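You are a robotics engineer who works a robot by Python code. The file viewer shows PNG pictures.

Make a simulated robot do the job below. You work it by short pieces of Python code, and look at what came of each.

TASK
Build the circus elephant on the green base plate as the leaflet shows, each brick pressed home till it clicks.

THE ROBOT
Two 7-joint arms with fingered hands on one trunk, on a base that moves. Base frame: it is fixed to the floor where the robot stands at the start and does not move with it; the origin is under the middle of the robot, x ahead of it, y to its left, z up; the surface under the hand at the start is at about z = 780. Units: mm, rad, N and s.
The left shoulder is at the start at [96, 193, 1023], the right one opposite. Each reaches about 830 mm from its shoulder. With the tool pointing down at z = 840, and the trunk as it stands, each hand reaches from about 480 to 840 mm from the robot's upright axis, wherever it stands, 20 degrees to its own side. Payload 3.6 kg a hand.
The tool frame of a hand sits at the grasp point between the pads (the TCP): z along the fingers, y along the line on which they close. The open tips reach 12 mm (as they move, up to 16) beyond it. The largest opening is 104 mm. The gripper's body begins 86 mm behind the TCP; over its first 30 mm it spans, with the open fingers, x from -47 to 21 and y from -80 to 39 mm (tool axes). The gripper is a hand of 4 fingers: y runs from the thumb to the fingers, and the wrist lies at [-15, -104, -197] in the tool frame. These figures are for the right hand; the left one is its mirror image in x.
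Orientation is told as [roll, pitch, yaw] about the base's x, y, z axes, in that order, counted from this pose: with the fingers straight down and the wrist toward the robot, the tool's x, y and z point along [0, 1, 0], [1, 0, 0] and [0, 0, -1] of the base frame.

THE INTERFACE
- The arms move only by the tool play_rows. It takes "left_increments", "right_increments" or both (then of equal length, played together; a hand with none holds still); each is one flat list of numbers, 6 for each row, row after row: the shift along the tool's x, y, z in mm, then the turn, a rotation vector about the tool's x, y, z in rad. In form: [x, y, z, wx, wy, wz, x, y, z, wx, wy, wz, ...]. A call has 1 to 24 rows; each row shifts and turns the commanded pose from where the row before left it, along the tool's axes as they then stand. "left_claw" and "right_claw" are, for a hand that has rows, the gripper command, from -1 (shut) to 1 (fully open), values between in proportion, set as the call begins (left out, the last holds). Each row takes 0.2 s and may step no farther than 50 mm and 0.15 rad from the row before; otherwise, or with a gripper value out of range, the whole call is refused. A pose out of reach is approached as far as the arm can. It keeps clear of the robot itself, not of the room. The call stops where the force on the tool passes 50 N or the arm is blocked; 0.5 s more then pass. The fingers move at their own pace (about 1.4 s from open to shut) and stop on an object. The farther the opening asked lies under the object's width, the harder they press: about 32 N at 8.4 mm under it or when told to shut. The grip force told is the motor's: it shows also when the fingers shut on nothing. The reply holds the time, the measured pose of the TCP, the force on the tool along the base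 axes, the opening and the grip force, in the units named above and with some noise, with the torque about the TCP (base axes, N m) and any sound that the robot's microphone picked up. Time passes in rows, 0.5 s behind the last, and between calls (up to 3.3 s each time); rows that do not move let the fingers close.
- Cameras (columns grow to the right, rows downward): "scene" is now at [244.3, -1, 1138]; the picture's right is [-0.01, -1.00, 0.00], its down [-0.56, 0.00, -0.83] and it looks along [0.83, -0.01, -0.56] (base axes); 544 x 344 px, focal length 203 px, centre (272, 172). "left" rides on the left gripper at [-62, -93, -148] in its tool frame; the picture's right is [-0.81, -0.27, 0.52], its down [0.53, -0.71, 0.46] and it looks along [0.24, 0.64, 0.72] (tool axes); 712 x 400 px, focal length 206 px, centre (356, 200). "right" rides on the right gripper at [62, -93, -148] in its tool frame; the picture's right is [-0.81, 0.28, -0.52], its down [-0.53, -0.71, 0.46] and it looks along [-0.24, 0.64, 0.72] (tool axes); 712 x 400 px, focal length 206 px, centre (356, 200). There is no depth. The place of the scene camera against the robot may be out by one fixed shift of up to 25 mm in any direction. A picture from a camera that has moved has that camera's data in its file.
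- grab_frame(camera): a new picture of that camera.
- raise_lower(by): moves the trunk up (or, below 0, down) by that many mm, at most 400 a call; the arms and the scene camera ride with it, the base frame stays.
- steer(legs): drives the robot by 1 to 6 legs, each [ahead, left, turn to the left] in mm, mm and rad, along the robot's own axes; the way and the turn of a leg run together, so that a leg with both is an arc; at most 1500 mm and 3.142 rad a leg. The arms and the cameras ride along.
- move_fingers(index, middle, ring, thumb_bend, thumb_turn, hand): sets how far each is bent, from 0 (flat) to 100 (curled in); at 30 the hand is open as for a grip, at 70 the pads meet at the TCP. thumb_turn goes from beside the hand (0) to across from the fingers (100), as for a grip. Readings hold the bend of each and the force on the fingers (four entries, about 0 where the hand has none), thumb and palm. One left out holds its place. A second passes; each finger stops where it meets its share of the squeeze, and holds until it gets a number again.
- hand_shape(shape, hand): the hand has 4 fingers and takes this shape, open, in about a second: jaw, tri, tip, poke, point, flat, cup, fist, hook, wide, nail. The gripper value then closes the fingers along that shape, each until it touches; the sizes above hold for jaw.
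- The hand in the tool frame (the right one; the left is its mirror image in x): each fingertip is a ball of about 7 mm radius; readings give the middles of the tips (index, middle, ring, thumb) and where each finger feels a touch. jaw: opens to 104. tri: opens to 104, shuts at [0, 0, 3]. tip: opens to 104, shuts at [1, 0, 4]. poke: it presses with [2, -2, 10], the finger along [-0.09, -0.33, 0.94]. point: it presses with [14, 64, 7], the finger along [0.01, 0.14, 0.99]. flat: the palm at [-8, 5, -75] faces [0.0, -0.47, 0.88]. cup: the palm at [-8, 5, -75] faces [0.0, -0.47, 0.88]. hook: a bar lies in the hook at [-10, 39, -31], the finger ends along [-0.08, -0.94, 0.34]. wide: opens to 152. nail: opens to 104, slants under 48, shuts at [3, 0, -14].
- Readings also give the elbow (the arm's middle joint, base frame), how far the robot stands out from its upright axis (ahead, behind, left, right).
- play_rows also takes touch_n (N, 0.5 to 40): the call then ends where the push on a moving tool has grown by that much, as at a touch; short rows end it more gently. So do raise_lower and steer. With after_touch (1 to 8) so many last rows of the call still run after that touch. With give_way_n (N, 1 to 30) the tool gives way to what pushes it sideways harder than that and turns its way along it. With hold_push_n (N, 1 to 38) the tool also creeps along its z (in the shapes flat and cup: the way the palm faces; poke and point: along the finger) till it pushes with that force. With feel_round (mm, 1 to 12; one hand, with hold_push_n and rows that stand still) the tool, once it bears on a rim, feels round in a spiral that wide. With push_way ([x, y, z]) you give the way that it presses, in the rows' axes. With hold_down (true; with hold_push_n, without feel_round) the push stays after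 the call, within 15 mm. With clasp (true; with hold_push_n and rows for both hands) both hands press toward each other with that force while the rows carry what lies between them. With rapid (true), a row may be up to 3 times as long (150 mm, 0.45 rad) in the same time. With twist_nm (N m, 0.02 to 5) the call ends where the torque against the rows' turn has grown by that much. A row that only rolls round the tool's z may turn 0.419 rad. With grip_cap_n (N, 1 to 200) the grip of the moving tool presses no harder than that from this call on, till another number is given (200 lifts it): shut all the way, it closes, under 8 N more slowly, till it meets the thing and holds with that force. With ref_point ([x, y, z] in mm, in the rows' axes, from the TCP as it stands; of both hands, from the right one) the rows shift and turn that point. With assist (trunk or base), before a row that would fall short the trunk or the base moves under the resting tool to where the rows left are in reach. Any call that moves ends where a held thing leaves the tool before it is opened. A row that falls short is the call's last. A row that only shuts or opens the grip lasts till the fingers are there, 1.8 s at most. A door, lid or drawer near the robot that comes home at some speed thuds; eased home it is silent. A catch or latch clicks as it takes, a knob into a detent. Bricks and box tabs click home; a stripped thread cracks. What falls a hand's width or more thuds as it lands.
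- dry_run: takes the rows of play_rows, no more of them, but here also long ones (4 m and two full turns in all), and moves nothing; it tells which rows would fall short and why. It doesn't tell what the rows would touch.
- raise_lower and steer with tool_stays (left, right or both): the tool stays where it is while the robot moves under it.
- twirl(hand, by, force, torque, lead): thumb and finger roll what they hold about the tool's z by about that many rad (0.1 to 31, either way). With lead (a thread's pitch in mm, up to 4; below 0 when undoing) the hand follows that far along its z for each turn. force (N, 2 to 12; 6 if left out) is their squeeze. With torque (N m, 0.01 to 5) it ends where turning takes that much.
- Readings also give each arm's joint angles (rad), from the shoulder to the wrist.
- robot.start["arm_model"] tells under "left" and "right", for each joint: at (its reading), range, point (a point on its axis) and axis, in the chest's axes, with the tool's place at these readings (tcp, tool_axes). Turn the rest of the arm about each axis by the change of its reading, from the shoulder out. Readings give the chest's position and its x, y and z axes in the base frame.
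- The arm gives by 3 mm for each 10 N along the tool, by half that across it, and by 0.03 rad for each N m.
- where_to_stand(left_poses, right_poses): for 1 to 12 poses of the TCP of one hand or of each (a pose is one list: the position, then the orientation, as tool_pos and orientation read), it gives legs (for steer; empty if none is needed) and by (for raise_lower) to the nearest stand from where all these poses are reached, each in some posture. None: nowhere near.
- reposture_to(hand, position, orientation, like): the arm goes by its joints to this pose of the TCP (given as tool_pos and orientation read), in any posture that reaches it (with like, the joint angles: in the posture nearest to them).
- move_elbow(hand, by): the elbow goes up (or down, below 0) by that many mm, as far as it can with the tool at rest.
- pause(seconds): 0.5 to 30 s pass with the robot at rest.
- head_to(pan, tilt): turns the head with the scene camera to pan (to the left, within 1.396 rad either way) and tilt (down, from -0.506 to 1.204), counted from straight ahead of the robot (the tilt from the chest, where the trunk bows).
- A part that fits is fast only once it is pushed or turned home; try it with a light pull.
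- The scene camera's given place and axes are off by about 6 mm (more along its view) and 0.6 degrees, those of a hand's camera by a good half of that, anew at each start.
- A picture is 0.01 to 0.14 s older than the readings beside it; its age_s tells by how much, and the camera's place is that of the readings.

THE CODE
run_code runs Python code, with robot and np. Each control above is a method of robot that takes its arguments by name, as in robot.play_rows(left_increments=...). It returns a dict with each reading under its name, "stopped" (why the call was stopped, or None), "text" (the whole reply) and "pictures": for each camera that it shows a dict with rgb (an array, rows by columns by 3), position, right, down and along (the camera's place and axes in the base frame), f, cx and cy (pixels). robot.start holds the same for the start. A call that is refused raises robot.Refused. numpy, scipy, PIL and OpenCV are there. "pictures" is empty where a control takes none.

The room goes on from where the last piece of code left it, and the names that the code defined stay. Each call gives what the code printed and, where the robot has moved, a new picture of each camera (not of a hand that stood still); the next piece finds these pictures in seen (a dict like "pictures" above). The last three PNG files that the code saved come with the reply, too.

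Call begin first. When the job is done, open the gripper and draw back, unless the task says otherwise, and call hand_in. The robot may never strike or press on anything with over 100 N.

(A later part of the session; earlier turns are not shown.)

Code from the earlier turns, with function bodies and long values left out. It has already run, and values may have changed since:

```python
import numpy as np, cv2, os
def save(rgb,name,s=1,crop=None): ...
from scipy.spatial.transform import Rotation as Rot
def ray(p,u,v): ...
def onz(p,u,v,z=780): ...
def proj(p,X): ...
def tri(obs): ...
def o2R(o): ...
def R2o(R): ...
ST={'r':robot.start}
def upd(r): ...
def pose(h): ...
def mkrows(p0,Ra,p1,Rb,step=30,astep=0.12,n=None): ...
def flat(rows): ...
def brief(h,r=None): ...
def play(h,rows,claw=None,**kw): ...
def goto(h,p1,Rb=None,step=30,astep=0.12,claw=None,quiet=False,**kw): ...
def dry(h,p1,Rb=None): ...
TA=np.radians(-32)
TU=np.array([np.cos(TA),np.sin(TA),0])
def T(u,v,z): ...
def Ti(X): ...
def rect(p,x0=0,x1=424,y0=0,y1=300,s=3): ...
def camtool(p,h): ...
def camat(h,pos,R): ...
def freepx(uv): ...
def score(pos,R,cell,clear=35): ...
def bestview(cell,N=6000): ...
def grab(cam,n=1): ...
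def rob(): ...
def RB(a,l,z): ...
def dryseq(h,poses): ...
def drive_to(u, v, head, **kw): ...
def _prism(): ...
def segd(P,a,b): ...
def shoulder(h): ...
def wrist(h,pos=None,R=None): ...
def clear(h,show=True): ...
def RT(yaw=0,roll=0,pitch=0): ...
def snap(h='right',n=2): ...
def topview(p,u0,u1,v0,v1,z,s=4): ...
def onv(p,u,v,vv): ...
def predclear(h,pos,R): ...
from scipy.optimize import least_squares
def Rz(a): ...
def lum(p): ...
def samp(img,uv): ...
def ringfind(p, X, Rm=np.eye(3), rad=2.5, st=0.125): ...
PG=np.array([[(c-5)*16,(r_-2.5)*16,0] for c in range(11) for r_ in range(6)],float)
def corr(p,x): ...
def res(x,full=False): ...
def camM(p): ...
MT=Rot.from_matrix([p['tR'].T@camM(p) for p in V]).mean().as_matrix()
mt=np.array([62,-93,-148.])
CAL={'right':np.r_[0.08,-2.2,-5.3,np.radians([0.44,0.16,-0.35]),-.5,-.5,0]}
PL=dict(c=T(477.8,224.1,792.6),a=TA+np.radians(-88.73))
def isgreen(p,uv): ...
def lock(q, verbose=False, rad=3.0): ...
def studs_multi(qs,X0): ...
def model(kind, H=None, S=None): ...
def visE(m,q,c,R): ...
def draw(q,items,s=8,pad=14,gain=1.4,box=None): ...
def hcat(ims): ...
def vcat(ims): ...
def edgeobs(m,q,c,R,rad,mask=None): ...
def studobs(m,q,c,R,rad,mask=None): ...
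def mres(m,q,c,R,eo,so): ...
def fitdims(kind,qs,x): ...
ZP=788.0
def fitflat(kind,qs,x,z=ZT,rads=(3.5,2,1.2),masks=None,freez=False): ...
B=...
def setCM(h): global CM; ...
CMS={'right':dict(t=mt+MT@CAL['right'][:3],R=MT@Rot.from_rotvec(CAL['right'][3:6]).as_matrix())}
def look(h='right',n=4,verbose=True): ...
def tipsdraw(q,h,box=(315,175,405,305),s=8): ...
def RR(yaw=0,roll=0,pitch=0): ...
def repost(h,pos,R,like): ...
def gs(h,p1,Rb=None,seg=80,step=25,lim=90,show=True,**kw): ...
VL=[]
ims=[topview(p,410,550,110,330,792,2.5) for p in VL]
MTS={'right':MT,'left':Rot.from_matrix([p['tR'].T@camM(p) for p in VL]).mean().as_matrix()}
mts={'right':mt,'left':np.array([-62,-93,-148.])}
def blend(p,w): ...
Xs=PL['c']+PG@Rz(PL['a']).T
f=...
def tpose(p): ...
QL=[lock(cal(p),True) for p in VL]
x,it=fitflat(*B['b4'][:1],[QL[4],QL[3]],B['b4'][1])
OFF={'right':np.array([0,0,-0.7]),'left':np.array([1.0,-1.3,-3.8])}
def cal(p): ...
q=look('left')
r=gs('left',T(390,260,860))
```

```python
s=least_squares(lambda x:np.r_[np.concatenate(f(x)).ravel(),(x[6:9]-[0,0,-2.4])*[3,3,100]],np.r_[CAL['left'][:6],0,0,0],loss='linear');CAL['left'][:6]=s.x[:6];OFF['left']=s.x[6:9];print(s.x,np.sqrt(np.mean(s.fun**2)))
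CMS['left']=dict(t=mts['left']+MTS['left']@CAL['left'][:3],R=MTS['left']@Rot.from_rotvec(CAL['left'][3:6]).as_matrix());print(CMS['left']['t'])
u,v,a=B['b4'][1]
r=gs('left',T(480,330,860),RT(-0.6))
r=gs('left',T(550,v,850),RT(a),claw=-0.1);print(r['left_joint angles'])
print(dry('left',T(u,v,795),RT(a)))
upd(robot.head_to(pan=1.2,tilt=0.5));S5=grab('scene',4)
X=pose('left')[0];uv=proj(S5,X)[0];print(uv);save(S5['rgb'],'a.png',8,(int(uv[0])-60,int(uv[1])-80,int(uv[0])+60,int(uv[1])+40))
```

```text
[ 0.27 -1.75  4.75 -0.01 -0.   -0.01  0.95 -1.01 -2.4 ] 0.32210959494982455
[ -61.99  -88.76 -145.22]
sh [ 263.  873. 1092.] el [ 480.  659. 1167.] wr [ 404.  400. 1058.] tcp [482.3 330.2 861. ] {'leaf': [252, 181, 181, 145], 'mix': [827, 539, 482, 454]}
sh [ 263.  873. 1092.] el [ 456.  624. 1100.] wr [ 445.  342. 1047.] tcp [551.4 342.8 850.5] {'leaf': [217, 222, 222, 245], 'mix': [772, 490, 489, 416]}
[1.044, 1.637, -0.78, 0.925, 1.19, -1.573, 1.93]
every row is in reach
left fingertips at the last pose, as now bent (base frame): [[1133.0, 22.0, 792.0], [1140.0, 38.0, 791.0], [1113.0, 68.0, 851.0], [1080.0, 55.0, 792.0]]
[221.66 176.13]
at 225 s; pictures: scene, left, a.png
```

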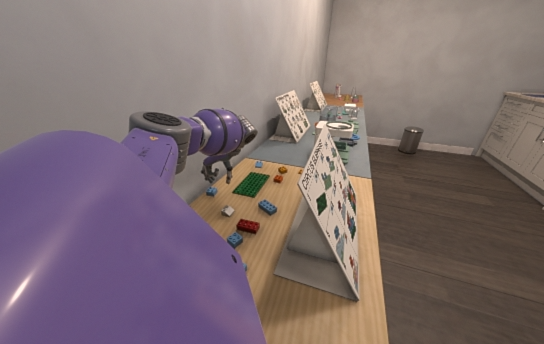

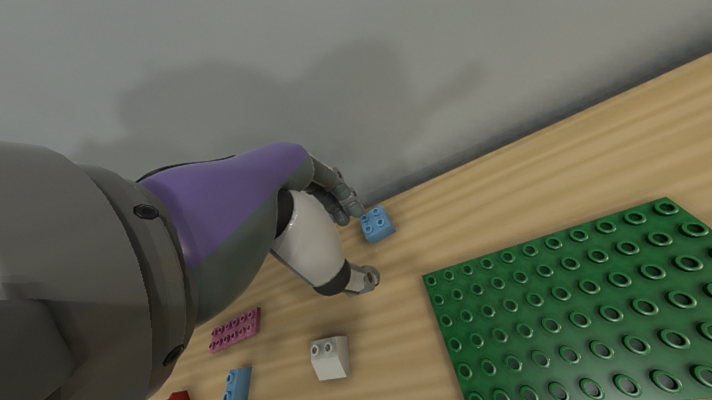

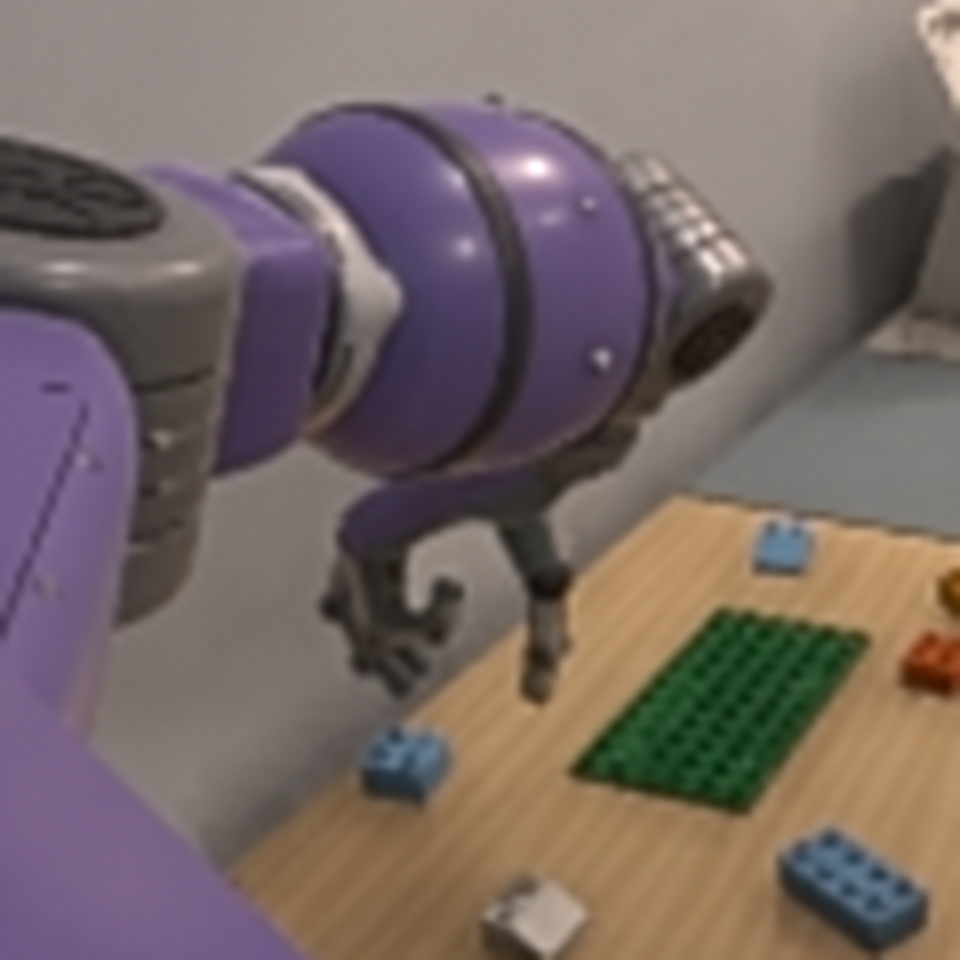

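```python
def clawfor(w): return w/52-1
def rel(h,d,Rd=None,n=None,step=10,**kw):
    # shift by d (base axes) and turn by Rd (base axes), from the commanded pose
    p0,Ra=pose(h);Rb=Ra if Rd is None else Rd@Ra
    return play(h,mkrows(p0,Ra,p0+np.array(d,float),Rb,step=step,n=n),**kw)
def servo(h,pos,R,tol=0.6,it=3,verbose=True,**kw):
    for i in range(it+1):
        q=look(h,3,False);tp,tR=tpose(q);d=pos-tp;Rd=R@tR.T;ang=Rot.from_matrix(Rd).magnitude()
        if verbose: print(' servo',q.get('n'),(Ti(pos)-Ti(tp)).round(2),round(np.degrees(ang),2))
        if (np.abs(d).max()<tol and ang<0.008) or i==it: return q
        r=rel(h,d,Rd,**kw)
        if r['stopped']: print(r['stopped']);return q
r=play('left',[[0]*6]*3,claw=clawfor(43))
r=rel('left',T(u,v,828)+OFF['left']-pose('left')[0],step=4,touch_n=2);brief('left')
q=servo('left',T(u,v,826),RT(a),touch_n=2)
x,it=fitflat((2,2,'H'),[q],B['b4'][1]);print(x)
save(hcat([draw(q,[it],8,30),tipsdraw(q,'left',box=(310,175,400,305),s=6)]),'a.png')
```

```text
left t 228.7 pos [1108.7, 41.5, 822.4] ori [0.0, -0.008, -0.409] F [-0.6, 0.0, 0.2] w 43.3 gf 0.0 elb [1137.6, 353.7, 1086.6] stop None
 servo 16 [ 2.14 -0.82  1.13] 0.59
stopped in row 1 (left hand): the force on the tool changed by as much as was asked; the commanded pose now lies on the row's line, as far along as the tool got
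[592.19 343.43   0.15 781.7 ]
at 230 s; pictures: scene, left, a.png
```

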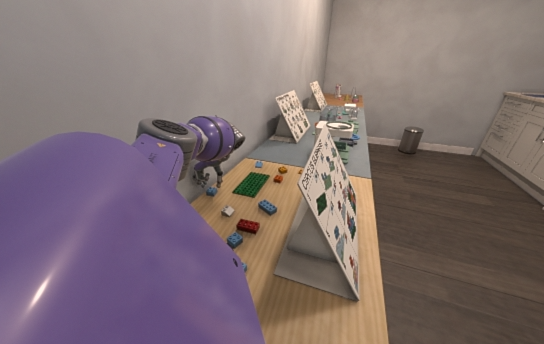

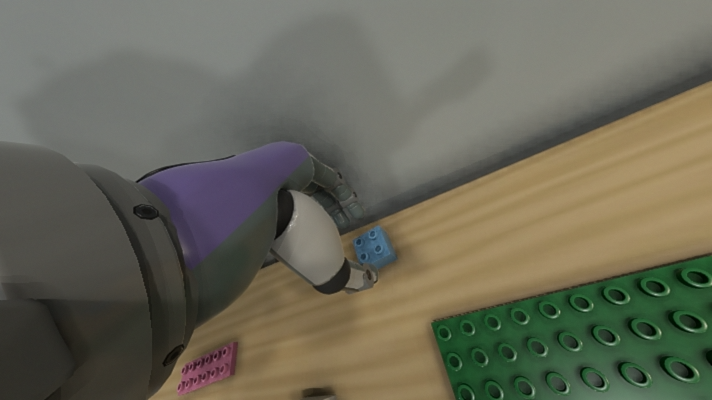

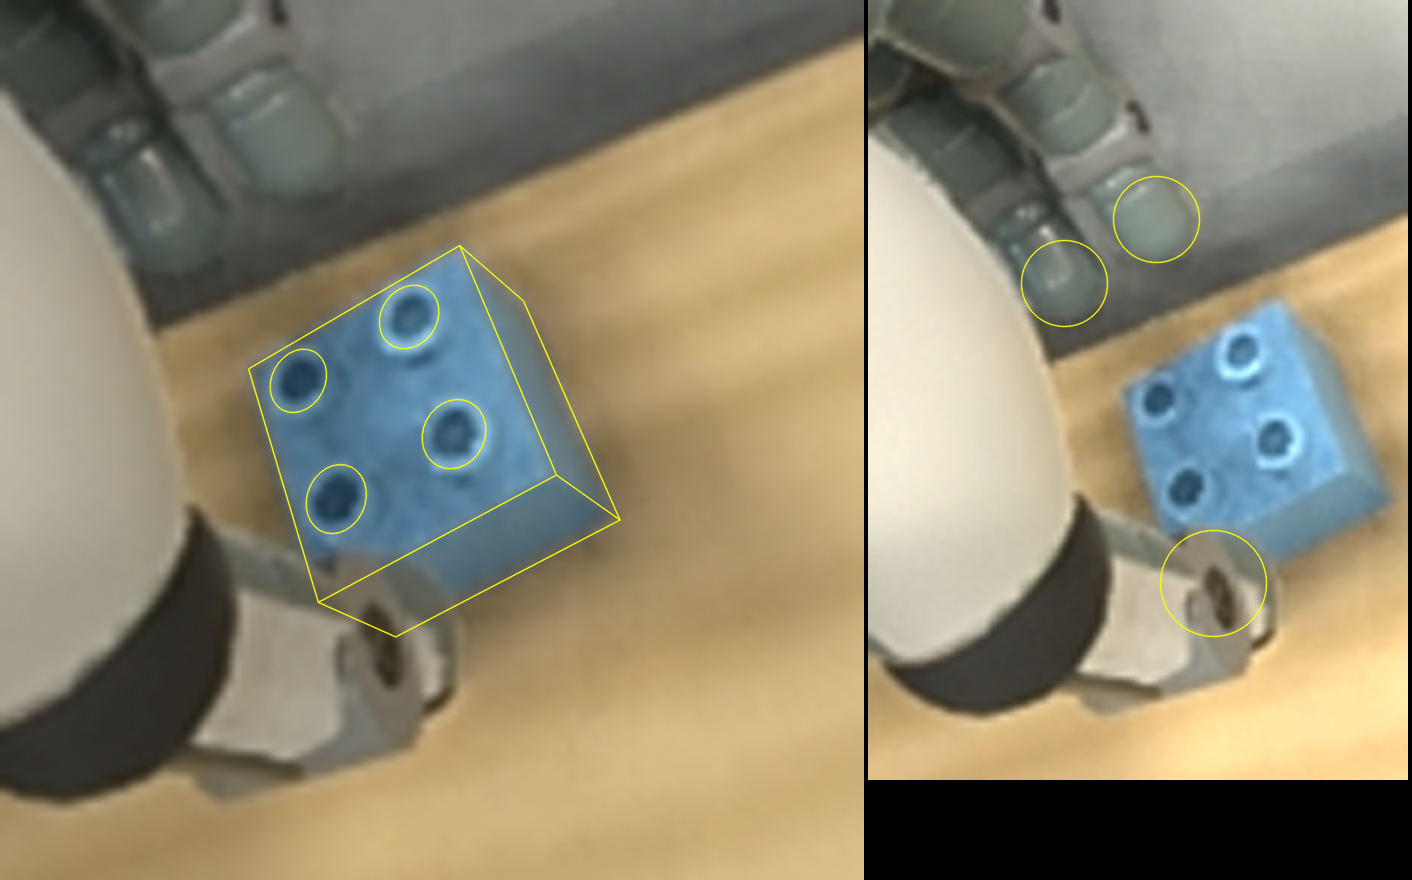

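```python
brief('left');print(ST['r']['left_finger forces'],Ti(pose('left')[0]-OFF['left']));print([l for l in ST['r']['text'].split('\n') if 'touch' in l or 'sound' in l or 'heard' in l])
r=upd(robot.pause(seconds=1));print(r['left_wrist_force'],r['left_finger forces'])
r=rel('left',-4*TU,RT(a,0,0)@Rot.from_rotvec([0,0,0]).as_matrix()@RT(a).T);brief('left')
Rg=Rz(TA+a)@o2R([0,-0.08,0])
q=servo('left',T(u-3,v,820),Rg,touch_n=2)
print(ST['r']['left_finger forces'],ST['r']['left_wrist_force'])
```

```text
left t 230.2 pos [1109.5, 41.1, 825.4] ori [-0.003, -0.001, -0.407] F [-1.7, 0.8, 1.1] w 42.9 gf 0.0 elb [1139.9, 354.5, 1086.2] stop stopped in row 1 (left hand): the force on the tool changed by as much as was asked; the commanded pose now lies on the row's line, as far along as the tool got
[0.0, 1.3, 0.0, 0.0, 0.0, 0.0] [591.28 343.67 827.8 ]
['left_touch: [-, [7.3, 60.9, -34.4], -, -]']
[0.0, 0.0, -0.3] [0.0, 0.6, 0.0, 0.0, 0.0, 0.0]
left t 231.7 pos [1105.7, 44.3, 823.9] ori [-0.003, 0.001, -0.407] F [0.0, 0.4, -0.4] w 43.5 gf 0.1 elb [1141.7, 352.4, 1090.8] stop None
 servo 18 [ 2.27 -0.67 -5.22] 4.63
 servo 15 [-0.17 -0.47 -0.8 ] 0.31
 servo 15 [-0.2  -0.49  0.22] 0.34
[0.0, 0.0, 0.0, 0.1, 0.0, 0.0] [0.3, -0.1, 0.2]
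at 234 s; pictures: scene, left
```

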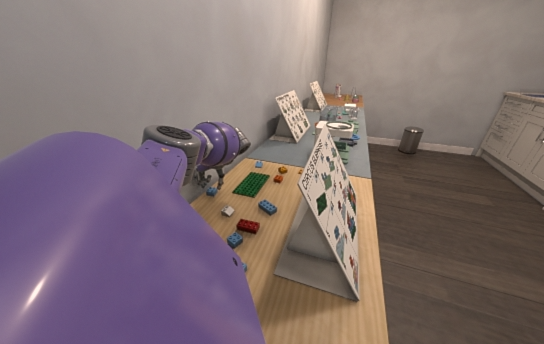

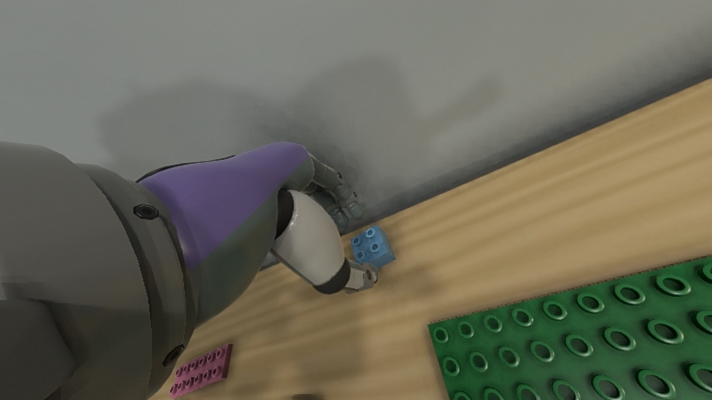

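```python
def info(h):
    r=ST['r'];print(h,'w',r[h+'_width'],'gf',r[h+'_finger_force'],'ff',r[h+'_finger forces'],'F',r[h+'_wrist_force'],'tips',r[h+'_fingertips'],'stop',r['stopped'])
    for l in r['text'].split('\n'):
        k=l.split(':')[0]
        if k.endswith('touch') or not(k.startswith('left_') or k.startswith('right_') or k in('clock','trunk travel left (down, up)','robot x, y, heading','stands out','chest position','chest axes','head pan, tilt','stops so far') or 'joints allow' in k): print('   >',l)
r=rel('left',[0,0,-22.5],step=3,touch_n=2);info('left')
q=look('left');print(Ti(tpose(q)[0]))
if not r['stopped']:
    r=play('left',[[0]*6]*5,claw=clawfor(22),grip_cap_n=15);info('left')
    r=rel('left',[0,0,25]-6*TU,step=6);info('left')
    q=look('left');save(draw(q,[it],8,box=(320,190,410,300)),'a.png')
```

```text
left w 43.6 gf 0.1 ff [0.0, 0.1, 0.0, 0.1, 0.0, 0.0] F [0.4, 0.0, 0.9] tips [[-9.1, 28.9, 4.5], [9.3, 29.5, 5.0], [24.6, -6.3, -55.3], [-0.1, -28.8, 2.4]] stop None
lock 15 0.03 shift [-0.59  1.55 -0.77] [-0.02 -0.01 -0.  ]
[589.73 344.37 797.32]
left w 26.9 gf 15.4 ff [7.0, 6.4, 0.0, 0.0, 13.4, 0.0] F [0.0, 0.4, 0.1] tips [[-8.9, 19.4, 4.2], [8.1, 21.2, 3.7], [25.3, -5.3, -65.1], [0.2, -21.6, 3.0]] stop None
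   > left_touch: [[-8.8, 15.1, 3.9], [9.4, 16.2, 3.7], -, [-0.2, -16.2, 2.6]]
left w 26.9 gf 14.6 ff [6.9, 6.5, 0.0, 0.0, 13.4, 0.0] F [-0.5, 0.5, 0.7] tips [[-8.9, 19.4, 4.2], [8.1, 21.2, 3.7], [25.3, -3.6, -66.3], [0.2, -21.6, 3.0]] stop None
   > left_touch: [[-9.1, 14.8, 4.6], [8.7, 16.1, 2.4], -, [0.0, -16.0, 3.6]]
lock 19 0.06 shift [0.36 1.49 0.1 ] [ 0.02  0.05 -0.04]
at 241 s; pictures: scene, left, a.png
```

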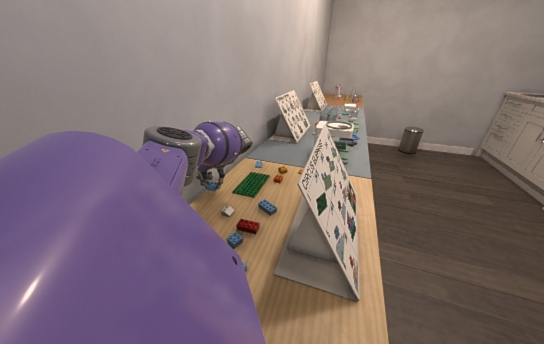

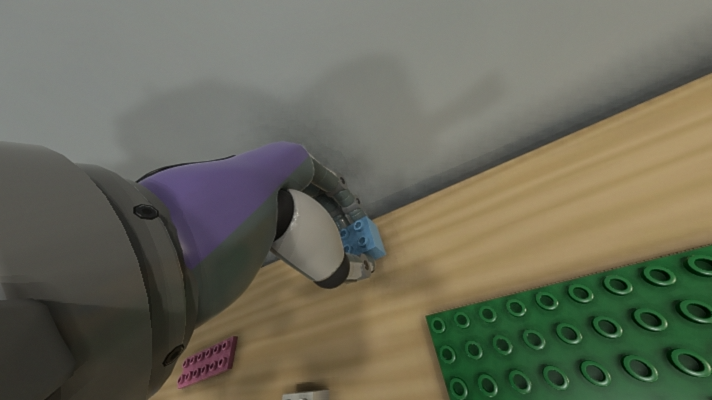

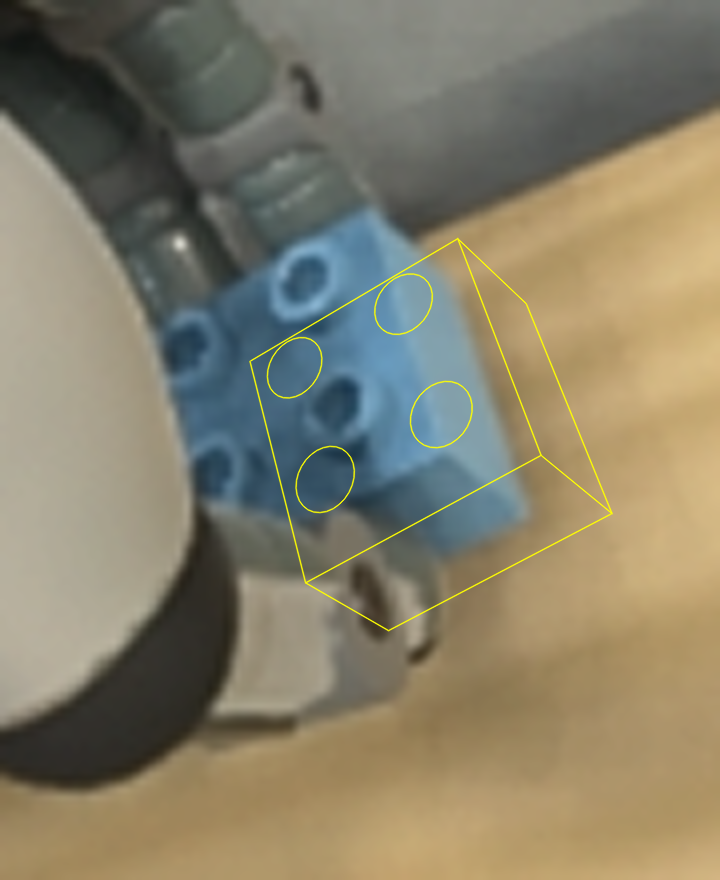

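```python
def polymask(pts):
    m=np.zeros((400,712),np.uint8);cv2.fillPoly(m,[np.round(np.array(pts)).astype(np.int32)],1);return cv2.dilate(m,np.ones((3,3),np.uint8))>0
MASK={'left':polymask([(320+x/8,190+y/8) for x,y in[(-300,0),(0,110),(80,190),(160,320),(195,460),(200,500),(300,520),(345,508),(420,540),(445,590),(440,660),(400,700),(0,790),(-300,790)]])}
def fit6(m,q,c,R,mask=None,rads=(2.5,1.5,1.2),pr=(3,3,3,0.1,0.1,0.1),Ax=None):
    c0,R0_=c.copy(),R.copy();x=np.zeros(6);Ax=R0_ if Ax is None else Ax
    mk=lambda x:(c0+Ax@x[:3],Rot.from_rotvec(Ax@x[3:]).as_matrix()@R0_)
    for rad in rads:
        c,R=mk(x);eo,so=edgeobs(m,q,c,R,rad,mask),studobs(m,q,c,R,rad,mask)
        f=lambda x:np.r_[mres(m,q,*mk(x),eo,so)]
        def g(x):
            r=f(x);return np.r_[np.sign(r)*np.sqrt(np.log1p(r*r)),x/np.array(pr)]
        s=least_squares(g,x,x_scale=[1,1,1,.03,.03,.03]);x=s.x
    cov=np.linalg.inv(s.jac.T@s.jac)
    return (*mk(x),dict(ne=len(eo),ns=len(so),rms=float(np.sqrt(np.mean(f(x)**2))),sd=np.sqrt(np.diag(cov)),x=x))
def slot(cx,level,extra=0.0):
    # underside centre of a piece whose middle is at column cx (on the middle line)
    return np.r_[(PL['c']+Rz(PL['a'])@[(cx-5)*16,0,0])[:2],ZP+19.2*level+extra]
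HELD={}
def inhand(q,verbose=True,**kw):
    h=q['hand'];H=HELD[h];tp,tR=tpose(q)
    c,R,inf=fit6(H['m'],q,tp+tR@H['c'],tR@H['R'],H.get('mask',MASK[h]),**kw)
    H['c'],H['R']=tR.T@(c-tp),tR.T@R
    if verbose: print(' inhand',H['c'].round(2),'rpy(world)',np.degrees(Rot.from_matrix(Rz(-PL['a'])@R).as_euler('xyz')).round(1),inf['ne'],inf['ns'],round(inf['rms'],2),inf['sd'][:3].round(2),np.degrees(inf['sd'][3:]).round(1))
    return H['m'],c,R
tp,tR=tpose(q)
HELD['left']=dict(m=model((2,2,'H')),c=np.array([0,-1.2,15.6]),R=tR.T@Rz(TA+a))
it=inhand(q,rads=(3.5,2,1.2));ims=[draw(q,[it],10,12)]
r=gs('left',T(540,320,850),Rg)
tgt=slot(1.5,0);print(Ti(tgt))
def toolfor(h,c,R):
    H=HELD[h];tR=R@H['R'].T;return c-tR@H['c'],tR
pos,Rt=toolfor('left',tgt+[0,0,25],Rz(PL['a']));print(Ti(pos),R2o(Rz(-TA)@Rt))
r=gs('left',pos+OFF['left']+[0,0,10],Rt)
q=look('left');it=inhand(q);ims.append(draw(q,[it,(it[0],tgt,Rz(PL['a']))],10,12));save(hcat(ims),'a.png')
```

```text
inhand [-0.28 -0.58 17.58] rpy(world) [ 0.3 -0.6 95.5] 30 2 0.39 [1.06 0.41 1.22] [0.6 0.8 0.6]
sh [ 264.  873. 1092.] el [ 427.  608. 1062.] wr [ 420.  320. 1040.] tcp [539.  322.3 851.6] {'leaf': [189, 196, 196, 223], 'mix': [743, 462, 461, 388]}
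[476.56 280.09 788.  ]
[476.75 280.77 830.58] [ 0.   -0.07 -1.51]
sh [ 264.  873. 1092.] el [ 487.  663. 1150.] wr [ 484.  401. 1027.] tcp [476.8 282.2 838.7] {'leaf': [252, 261, 215, 187], 'mix': [827, 553, 440, 508]}
lock 28 0.06 shift [ 0.45 -0.64  0.52] [ 0.01 -0.09 -0.1 ]
 inhand [-0.88 -0.7  17.55] rpy(world) [ 0.3 -0.2  1. ] 32 2 0.49 [0.89 0.39 1.08] [0.6 0.7 0.5]
at 247 s; pictures: scene, left, a.png
```

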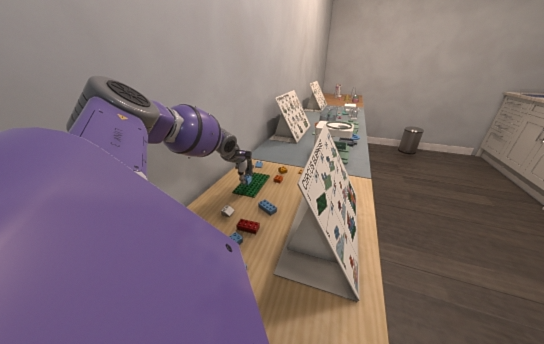

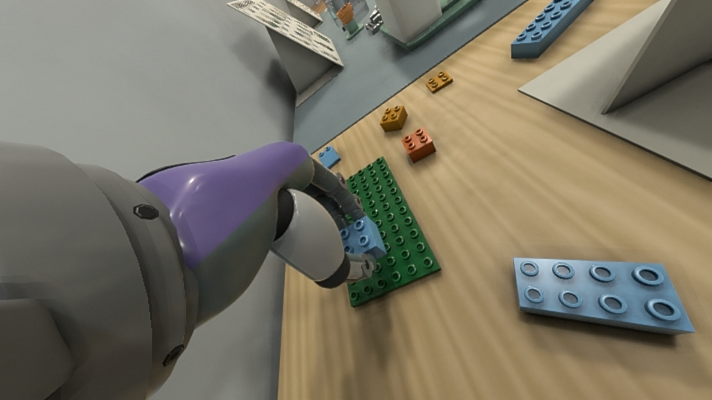

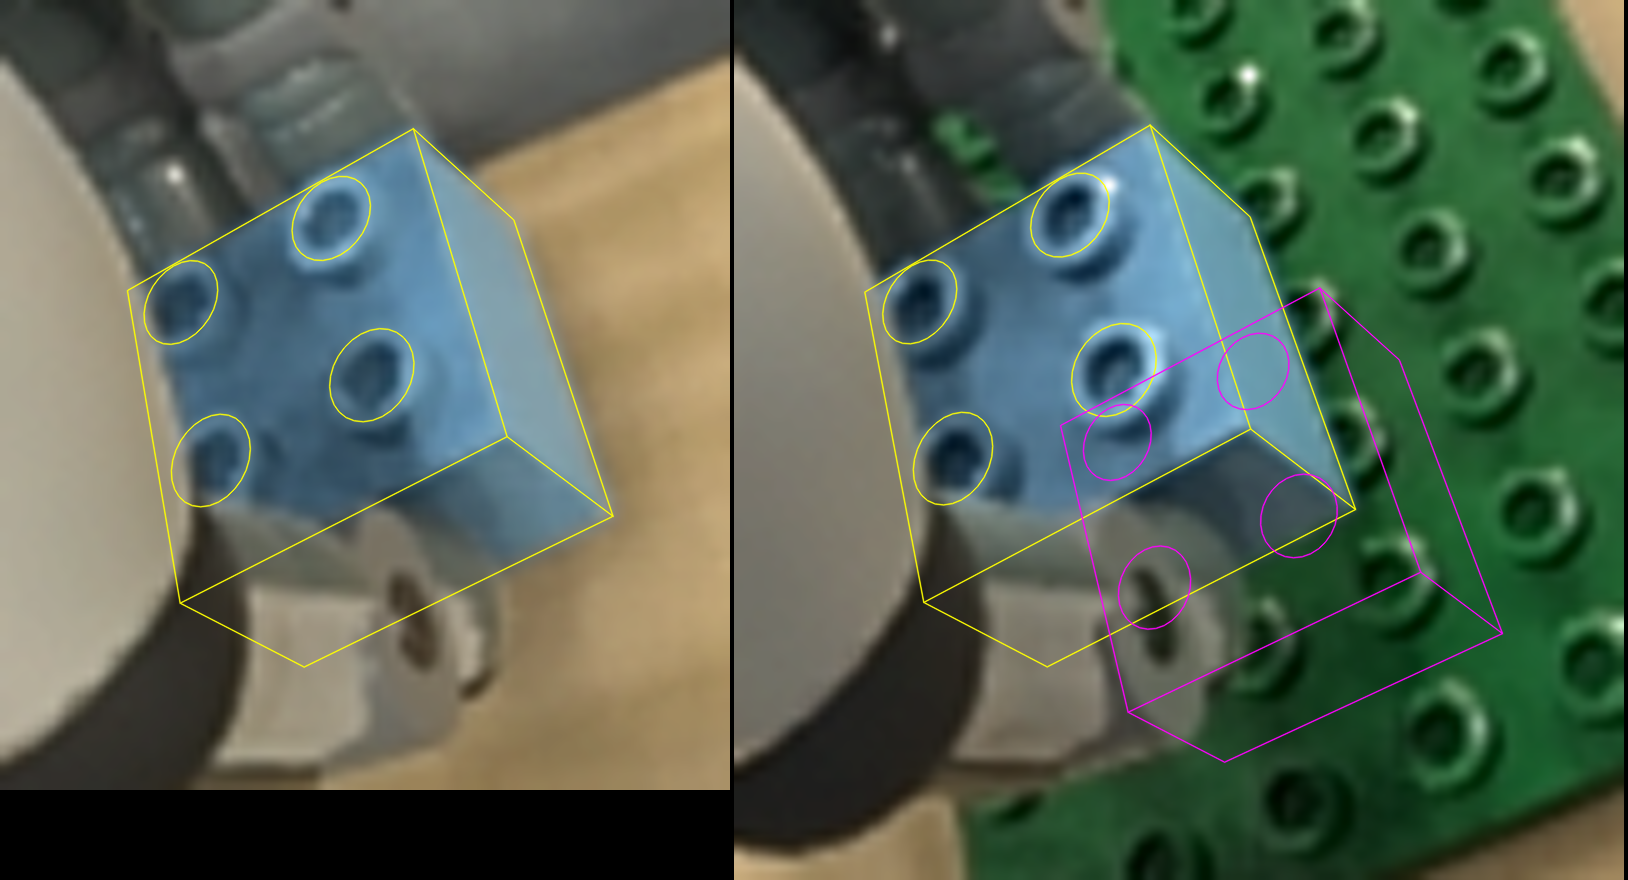

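```python
def inhand(q,verbose=True,free=False,**kw):
    h=q['hand'];H=HELD[h];tp,tR=tpose(q)
    c=H['c'].copy()
    if 'z' in H and not free:
        d=c-CMS[h]['t'];c=c+d*(H['z']-c[2])/d[2]
    c,R,inf=fit6(H['m'],q,tp+tR@c,tR@H['R'],H.get('mask',MASK[h]),pr=(3,3,3 if free or 'z' not in H else 0.15,.1,.1,.1),Ax=tR,**kw)
    H['c'],H['R']=tR.T@(c-tp),tR.T@R
    if verbose: print(' inhand',H['c'].round(2),'rpy',np.degrees(Rot.from_matrix(Rz(-PL['a'])@R).as_euler('xyz')).round(1),inf['ne'],inf['ns'],round(inf['rms'],2),inf['sd'][:3].round(2),np.degrees(inf['sd'][3:]).round(1))
    return H['m'],c,R
def err(it,tgt,Rt):
    Rp=Rz(PL['a']);return Rp.T@(it[1]-tgt),np.degrees(Rp.T@Rot.from_matrix(it[2]@Rt.T).as_rotvec())
def align(h,tgt,Rt,hover,n=4,tol=0.3,atol=0.6,tilt=True):
    for i in range(n+1):
        q=look(h,4,False);it=inhand(q,False);e,ea=err(it,tgt,Rt);print(' align',q.get('n'),e.round(2),ea.round(1),HELD[h]['c'].round(1))
        if i==n or(np.abs(e[:2]).max()<tol and abs(e[2]-hover)<1.2 and abs(ea[2])<atol and (not tilt or np.abs(ea[:2]).max()<1.2)): break
        rv=Rot.from_matrix(Rt@it[2].T).as_rotvec()
        if not tilt: rv[:2]=0
        Rd=Rot.from_rotvec(rv).as_matrix();tp,tR=tpose(q)
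        d=(tgt+[0,0,hover]-Rd@(it[1]-tp))-tp
        r=rel(h,d,Rd,step=6)
        if r['stopped']: print(r['stopped']);break
    return q,it
HELD['left']['z']=16.3
Rt=Rz(PL['a'])
q,it=align('left',tgt,Rt,8.0)
save(draw(q,[it,(it[0],tgt,Rt)],10,20),'a.png')
```

```text
align 29 [-1.76 -1.42 37.38] [0.4 0.2 1.1] [-1.2 -1.6 16.3]
 align 20 [0.23 0.09 7.92] [ 0.5 -0.4 -0.1] [-0.7 -1.5 16.3]
at 249 s; pictures: scene, left, a.png
```

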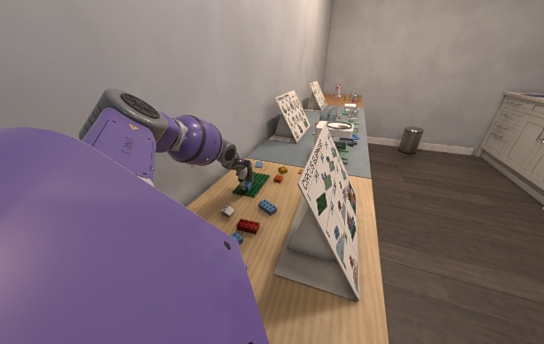

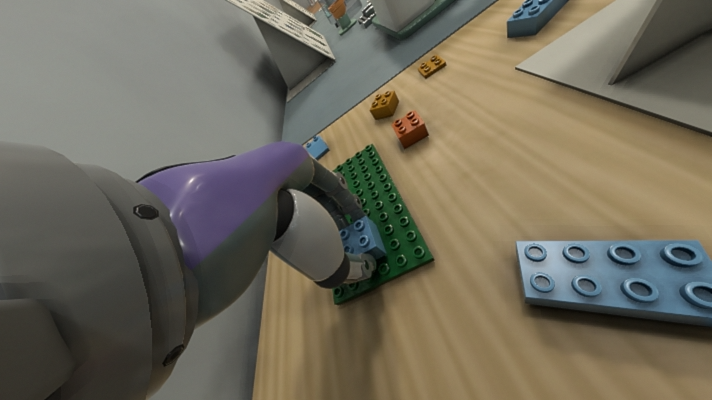

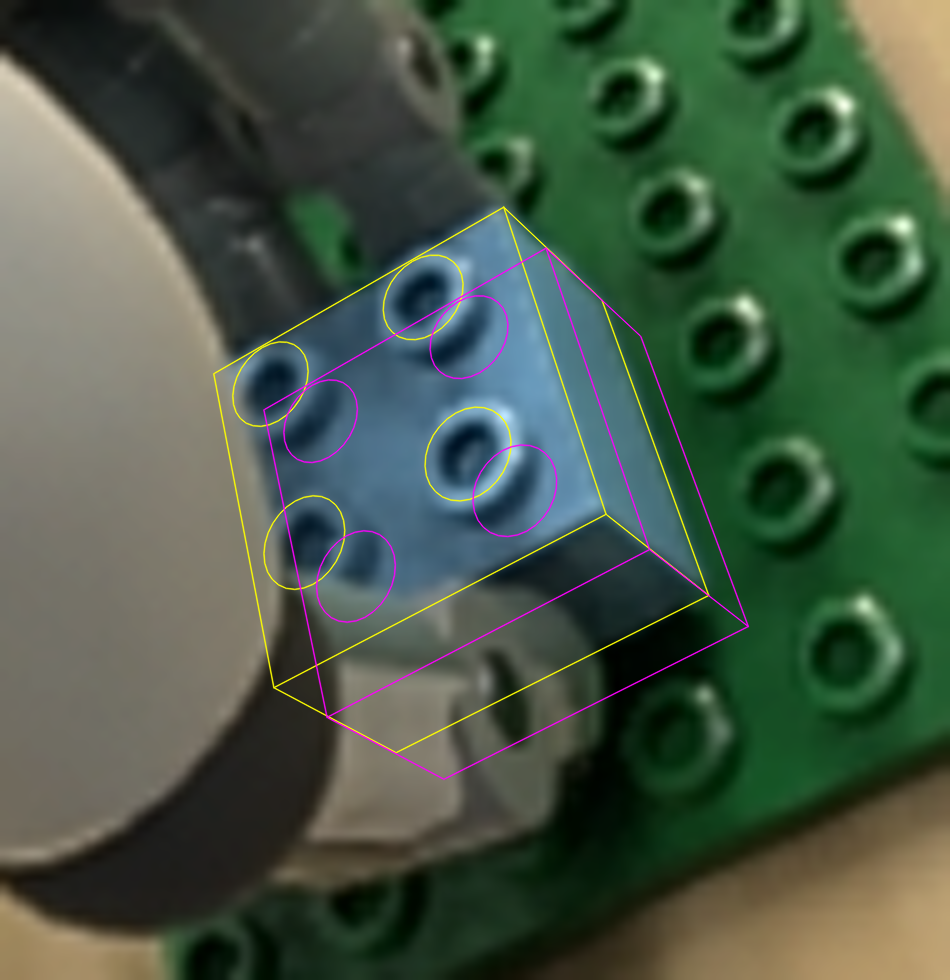

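```python
def status(h,tgt,Rt,free=False):
    q=look(h,4,False);it=inhand(q,False,free=free);e,ea=err(it,tgt,Rt);print(' at',q.get('n'),e.round(2),ea.round(1),'inhand',HELD[h]['c'].round(1),'F',ST['r'][h+'_wrist_force'],'tcp',Ti(tpose(q)[0]).round(1));return q,it
r=rel('left',[0,0,-9],n=18,touch_n=3);info('left')
q,it=status('left',tgt,Rt)
save(draw(q,[it,(it[0],tgt,Rt)],10,20),'a.png')
```

```text
left w 26.7 gf 15.0 ff [7.1, 7.3, 0.1, 0.0, 14.3, 0.0] F [0.0, -0.1, 1.7] tips [[-8.9, 19.4, 4.2], [8.5, 19.5, 2.3], [25.3, -3.6, -66.3], [-0.3, -20.6, 3.0]] stop stopped in row 14 (left hand): the force on the tool changed by as much as was asked; the commanded pose now lies on the row's line, as far along as the tool got
   > left_touch: [[-9.1, 14.6, 4.8], [8.4, 16.0, 2.6], -, [-0.2, -16.3, 2.6]]
   > stopped in row 14 (left hand): the force on the tool changed by as much as was asked; the commanded pose now lies on the row's line, as far along as the tool got
 at 21 [0.08 0.43 3.94] [ 0.5 -0.5 -0.2] inhand [-0.6 -1.4 16.3] F [-0.7, 0.8, 0.2] tcp [477.7 279.8 808.3]
at 253 s; pictures: scene, left, a.png
```

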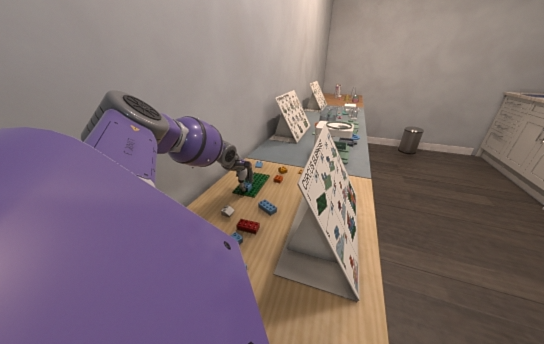

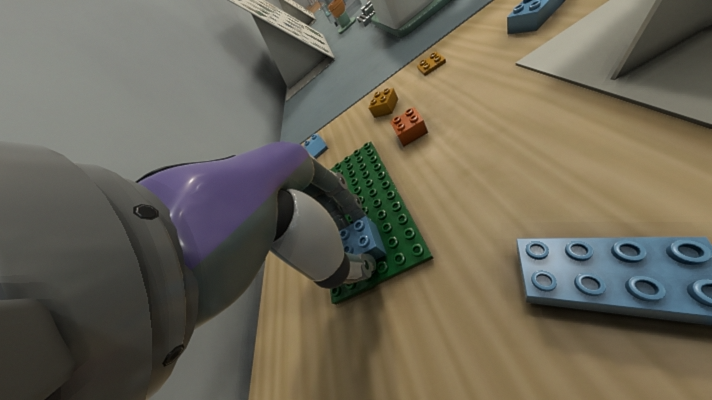

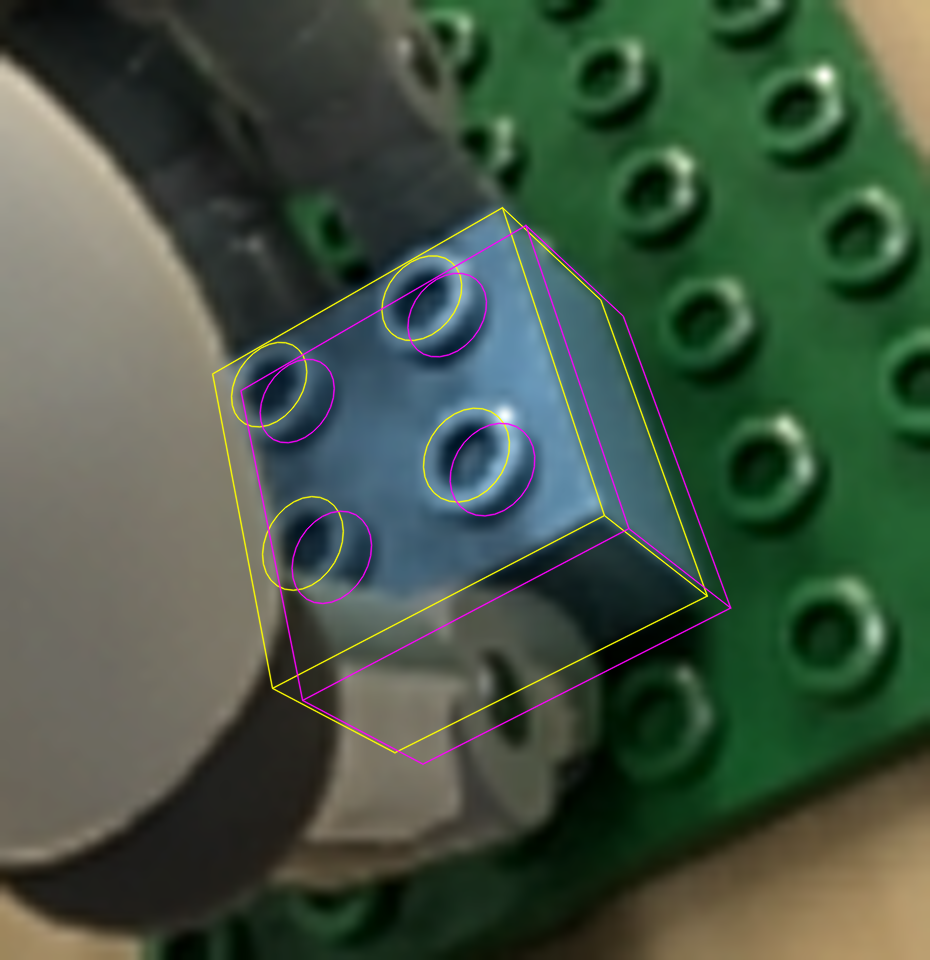

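```python
def push(h,F,rows=6,**kw):
    way=pose(h)[1].T@np.array([0,0,-1.])
    r=play(h,[[0]*6]*rows,hold_push_n=F,push_way=[float(x) for x in way],**kw);info(h);return r
r=play('left',[[0]*6]*3,claw=clawfor(20),grip_cap_n=28);info('left')
q,it=status('left',tgt,Rt)
r=push('left',12)
q,it=status('left',tgt,Rt)
save(draw(q,[it,(it[0],tgt,Rt)],10,20),'a.png')
```

```text
left w 24.0 gf 15.5 ff [9.2, 8.9, 0.0, 0.0, 18.2, 0.0] F [0.1, 0.1, 0.0] tips [[-10.1, 19.1, 3.9], [8.1, 20.0, 4.4], [25.3, -3.6, -66.3], [-0.3, -20.6, 3.0]] stop None
   > left_touch: [[-8.6, 15.1, 4.6], [8.8, 15.4, 2.3], -, [0.5, -15.8, 3.6]]
 at 19 [0.2  0.41 3.83] [ 0.5 -0.7 -0.5] inhand [-0.4 -1.5 16.3] F [-1.1, 0.7, 1.4] tcp [477.5 279.6 808.2]
left w 25.4 gf 20.7 ff [10.8, 9.1, 0.0, 0.0, 24.6, 0.1] F [-0.8, 2.6, 11.4] tips [[-10.1, 19.1, 3.9], [8.0, 19.3, 3.6], [25.3, -3.6, -66.3], [-0.3, -20.6, 3.0]] stop None
   > left_touch: [[-8.6, 15.5, 3.5], [8.1, 15.8, 3.9], -, [-0.6, -16.4, 3.8]]
 at 21 [0.8  0.67 1.32] [-1.4 -0.9 -0.4] inhand [-0.8 -1.2 16.3] F [-1.0, 3.3, 10.6] tcp [478.2 279.5 805.7]
at 257 s; pictures: scene, a.png
```

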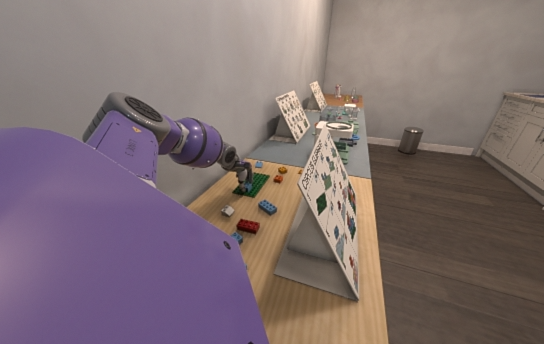

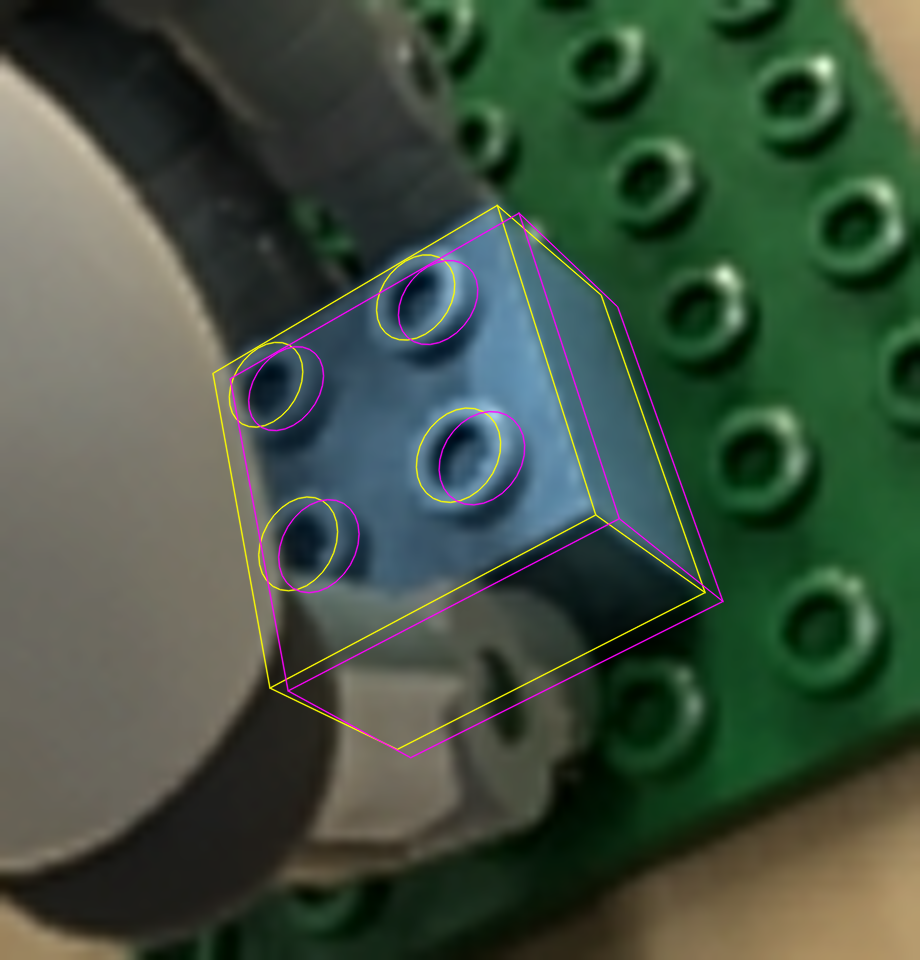

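```python
r=play('left',[[0]*6]*3,claw=-1,grip_cap_n=32);info('left')
r=push('left',22,rows=8)
q,it=status('left',tgt,Rt)
save(draw(q,[it,(it[0],tgt,Rt)],10,20),'a.png')
```

```text
left w 22.6 gf 32.1 ff [16.2, 15.4, 0.1, 0.0, 36.7, 0.1] F [-0.2, 1.6, 10.6] tips [[-8.6, 19.2, 4.9], [7.5, 19.7, 2.4], [25.3, -3.6, -66.3], [-0.4, -20.5, 2.4]] stop None
   > left_touch: [[-8.2, 15.2, 4.2], [6.8, 15.4, 3.3], -, [-0.1, -17.0, 2.7]]
left w 22.5 gf 31.7 ff [16.0, 15.9, 0.1, 0.0, 46.1, 0.0] F [1.0, 4.0, 20.3] tips [[-8.6, 19.2, 4.9], [7.5, 19.7, 2.4], [25.3, -3.6, -66.3], [-0.4, -20.5, 2.4]] stop None
   > left_touch: [[-8.5, 14.2, 4.6], [6.6, 15.6, 3.3], -, [1.2, -18.3, 5.1]]
 at 19 [1.03 0.67 0.79] [-1.  -0.8 -0.7] inhand [-1.  -0.7 16.3] F [1.6, 4.5, 21.7] tcp [478.3 279.7 805.1]
at 260 s; pictures: scene, a.png
```

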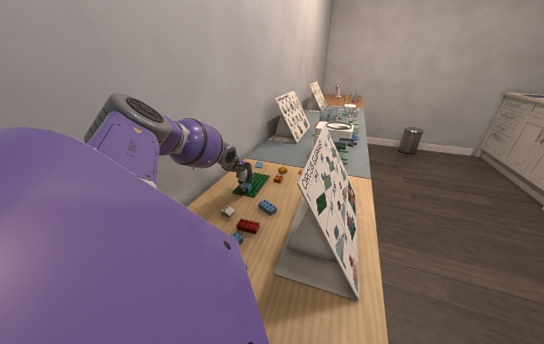

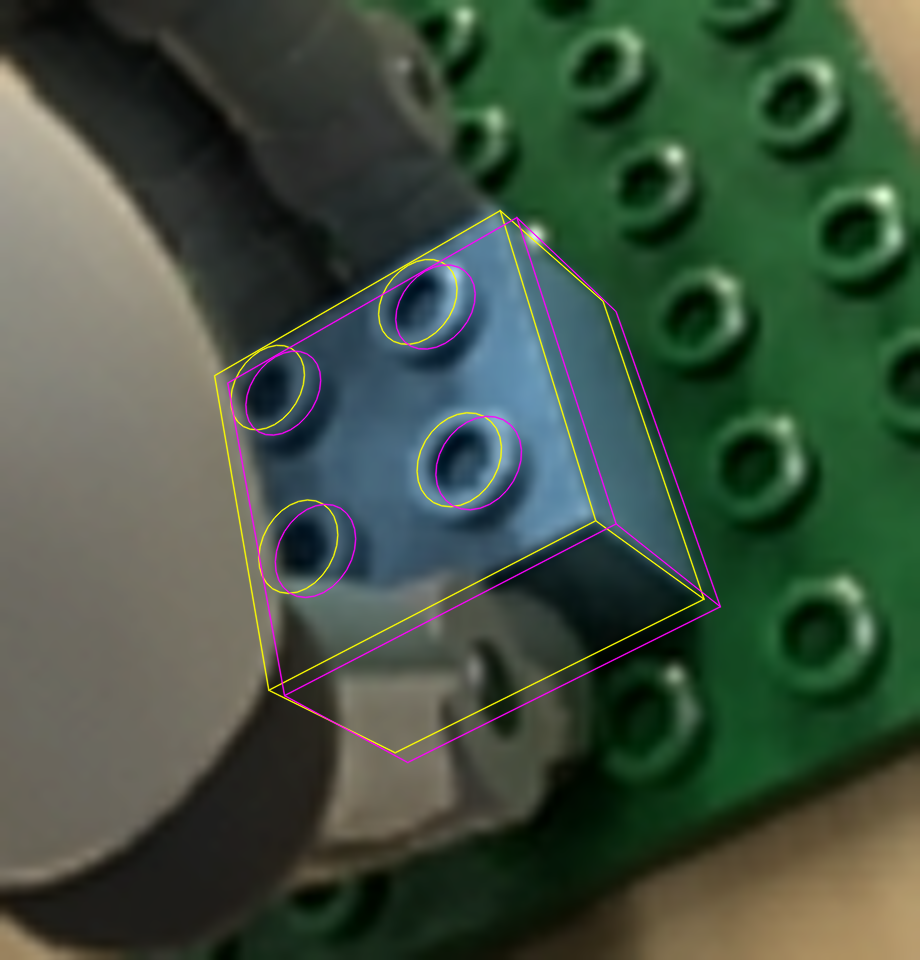

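```python
def unload(h):
    for i in range(4):
        r=upd(robot.pause(seconds=0.5));F=np.array(r[h+'_wrist_force'])
        if abs(F[2])<1.5 and np.linalg.norm(F[:2])<1.8: break
        rel(h,[F[0]*0.15,F[1]*0.15,F[2]*0.3],n=3)
    print(' unloaded',F)
def seat(q,m,tgt,Rt,mask=None,z0=1.0):
    # height and tilt of a piece that sits on its studs
    c,R,inf=fit6(m,q,tgt+[0,0,z0],Rt,mask,pr=(.15,.15,4,.08,.08,.01),Ax=Rz(PL['a']));e,ea=err((m,c,R),tgt,Rt)
    print(' seat',q.get('n'),e.round(2),ea.round(1),inf['ne'],inf['ns'],round(inf['rms'],2),'sd z',inf['sd'][2].round(2));return m,c,R
unload('left')
r=play('left',[[0]*6]*4,claw=clawfor(46));info('left')
r=rel('left',[0,0,32],step=6);info('left')
q=look('left');it=seat(q,it[0],tgt,Rt,z0=2)
save(draw(q,[it,(it[0],tgt,Rt)],10,20),'a.png')
```

```text
unloaded [ 0.2 -1.7  3.1]
left w 45.8 gf 0.0 ff [0.1, 0.1, 0.1, 0.0, 0.0, 0.0] F [0.0, -0.3, -0.8] tips [[-9.2, 30.3, 3.9], [8.8, 30.4, 3.8], [25.4, -7.2, -54.7], [0.1, -31.4, 3.7]] stop None
left w 45.8 gf 0.1 ff [0.1, 0.0, 0.1, 0.0, 0.1, 0.1] F [-1.0, 0.9, -0.4] tips [[-9.2, 30.3, 3.9], [8.8, 30.4, 3.8], [25.4, -7.2, -54.7], [0.1, -31.4, 3.7]] stop None
lock 28 0.06 shift [-0.82  1.21  0.46] [-0.14 -0.03 -0.31]
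 seat 28 [0.   0.05 1.75] [-1.4 -0.5 -0.1] 44 4 0.47 sd z 0.34
at 269 s; pictures: scene, left, a.png
```

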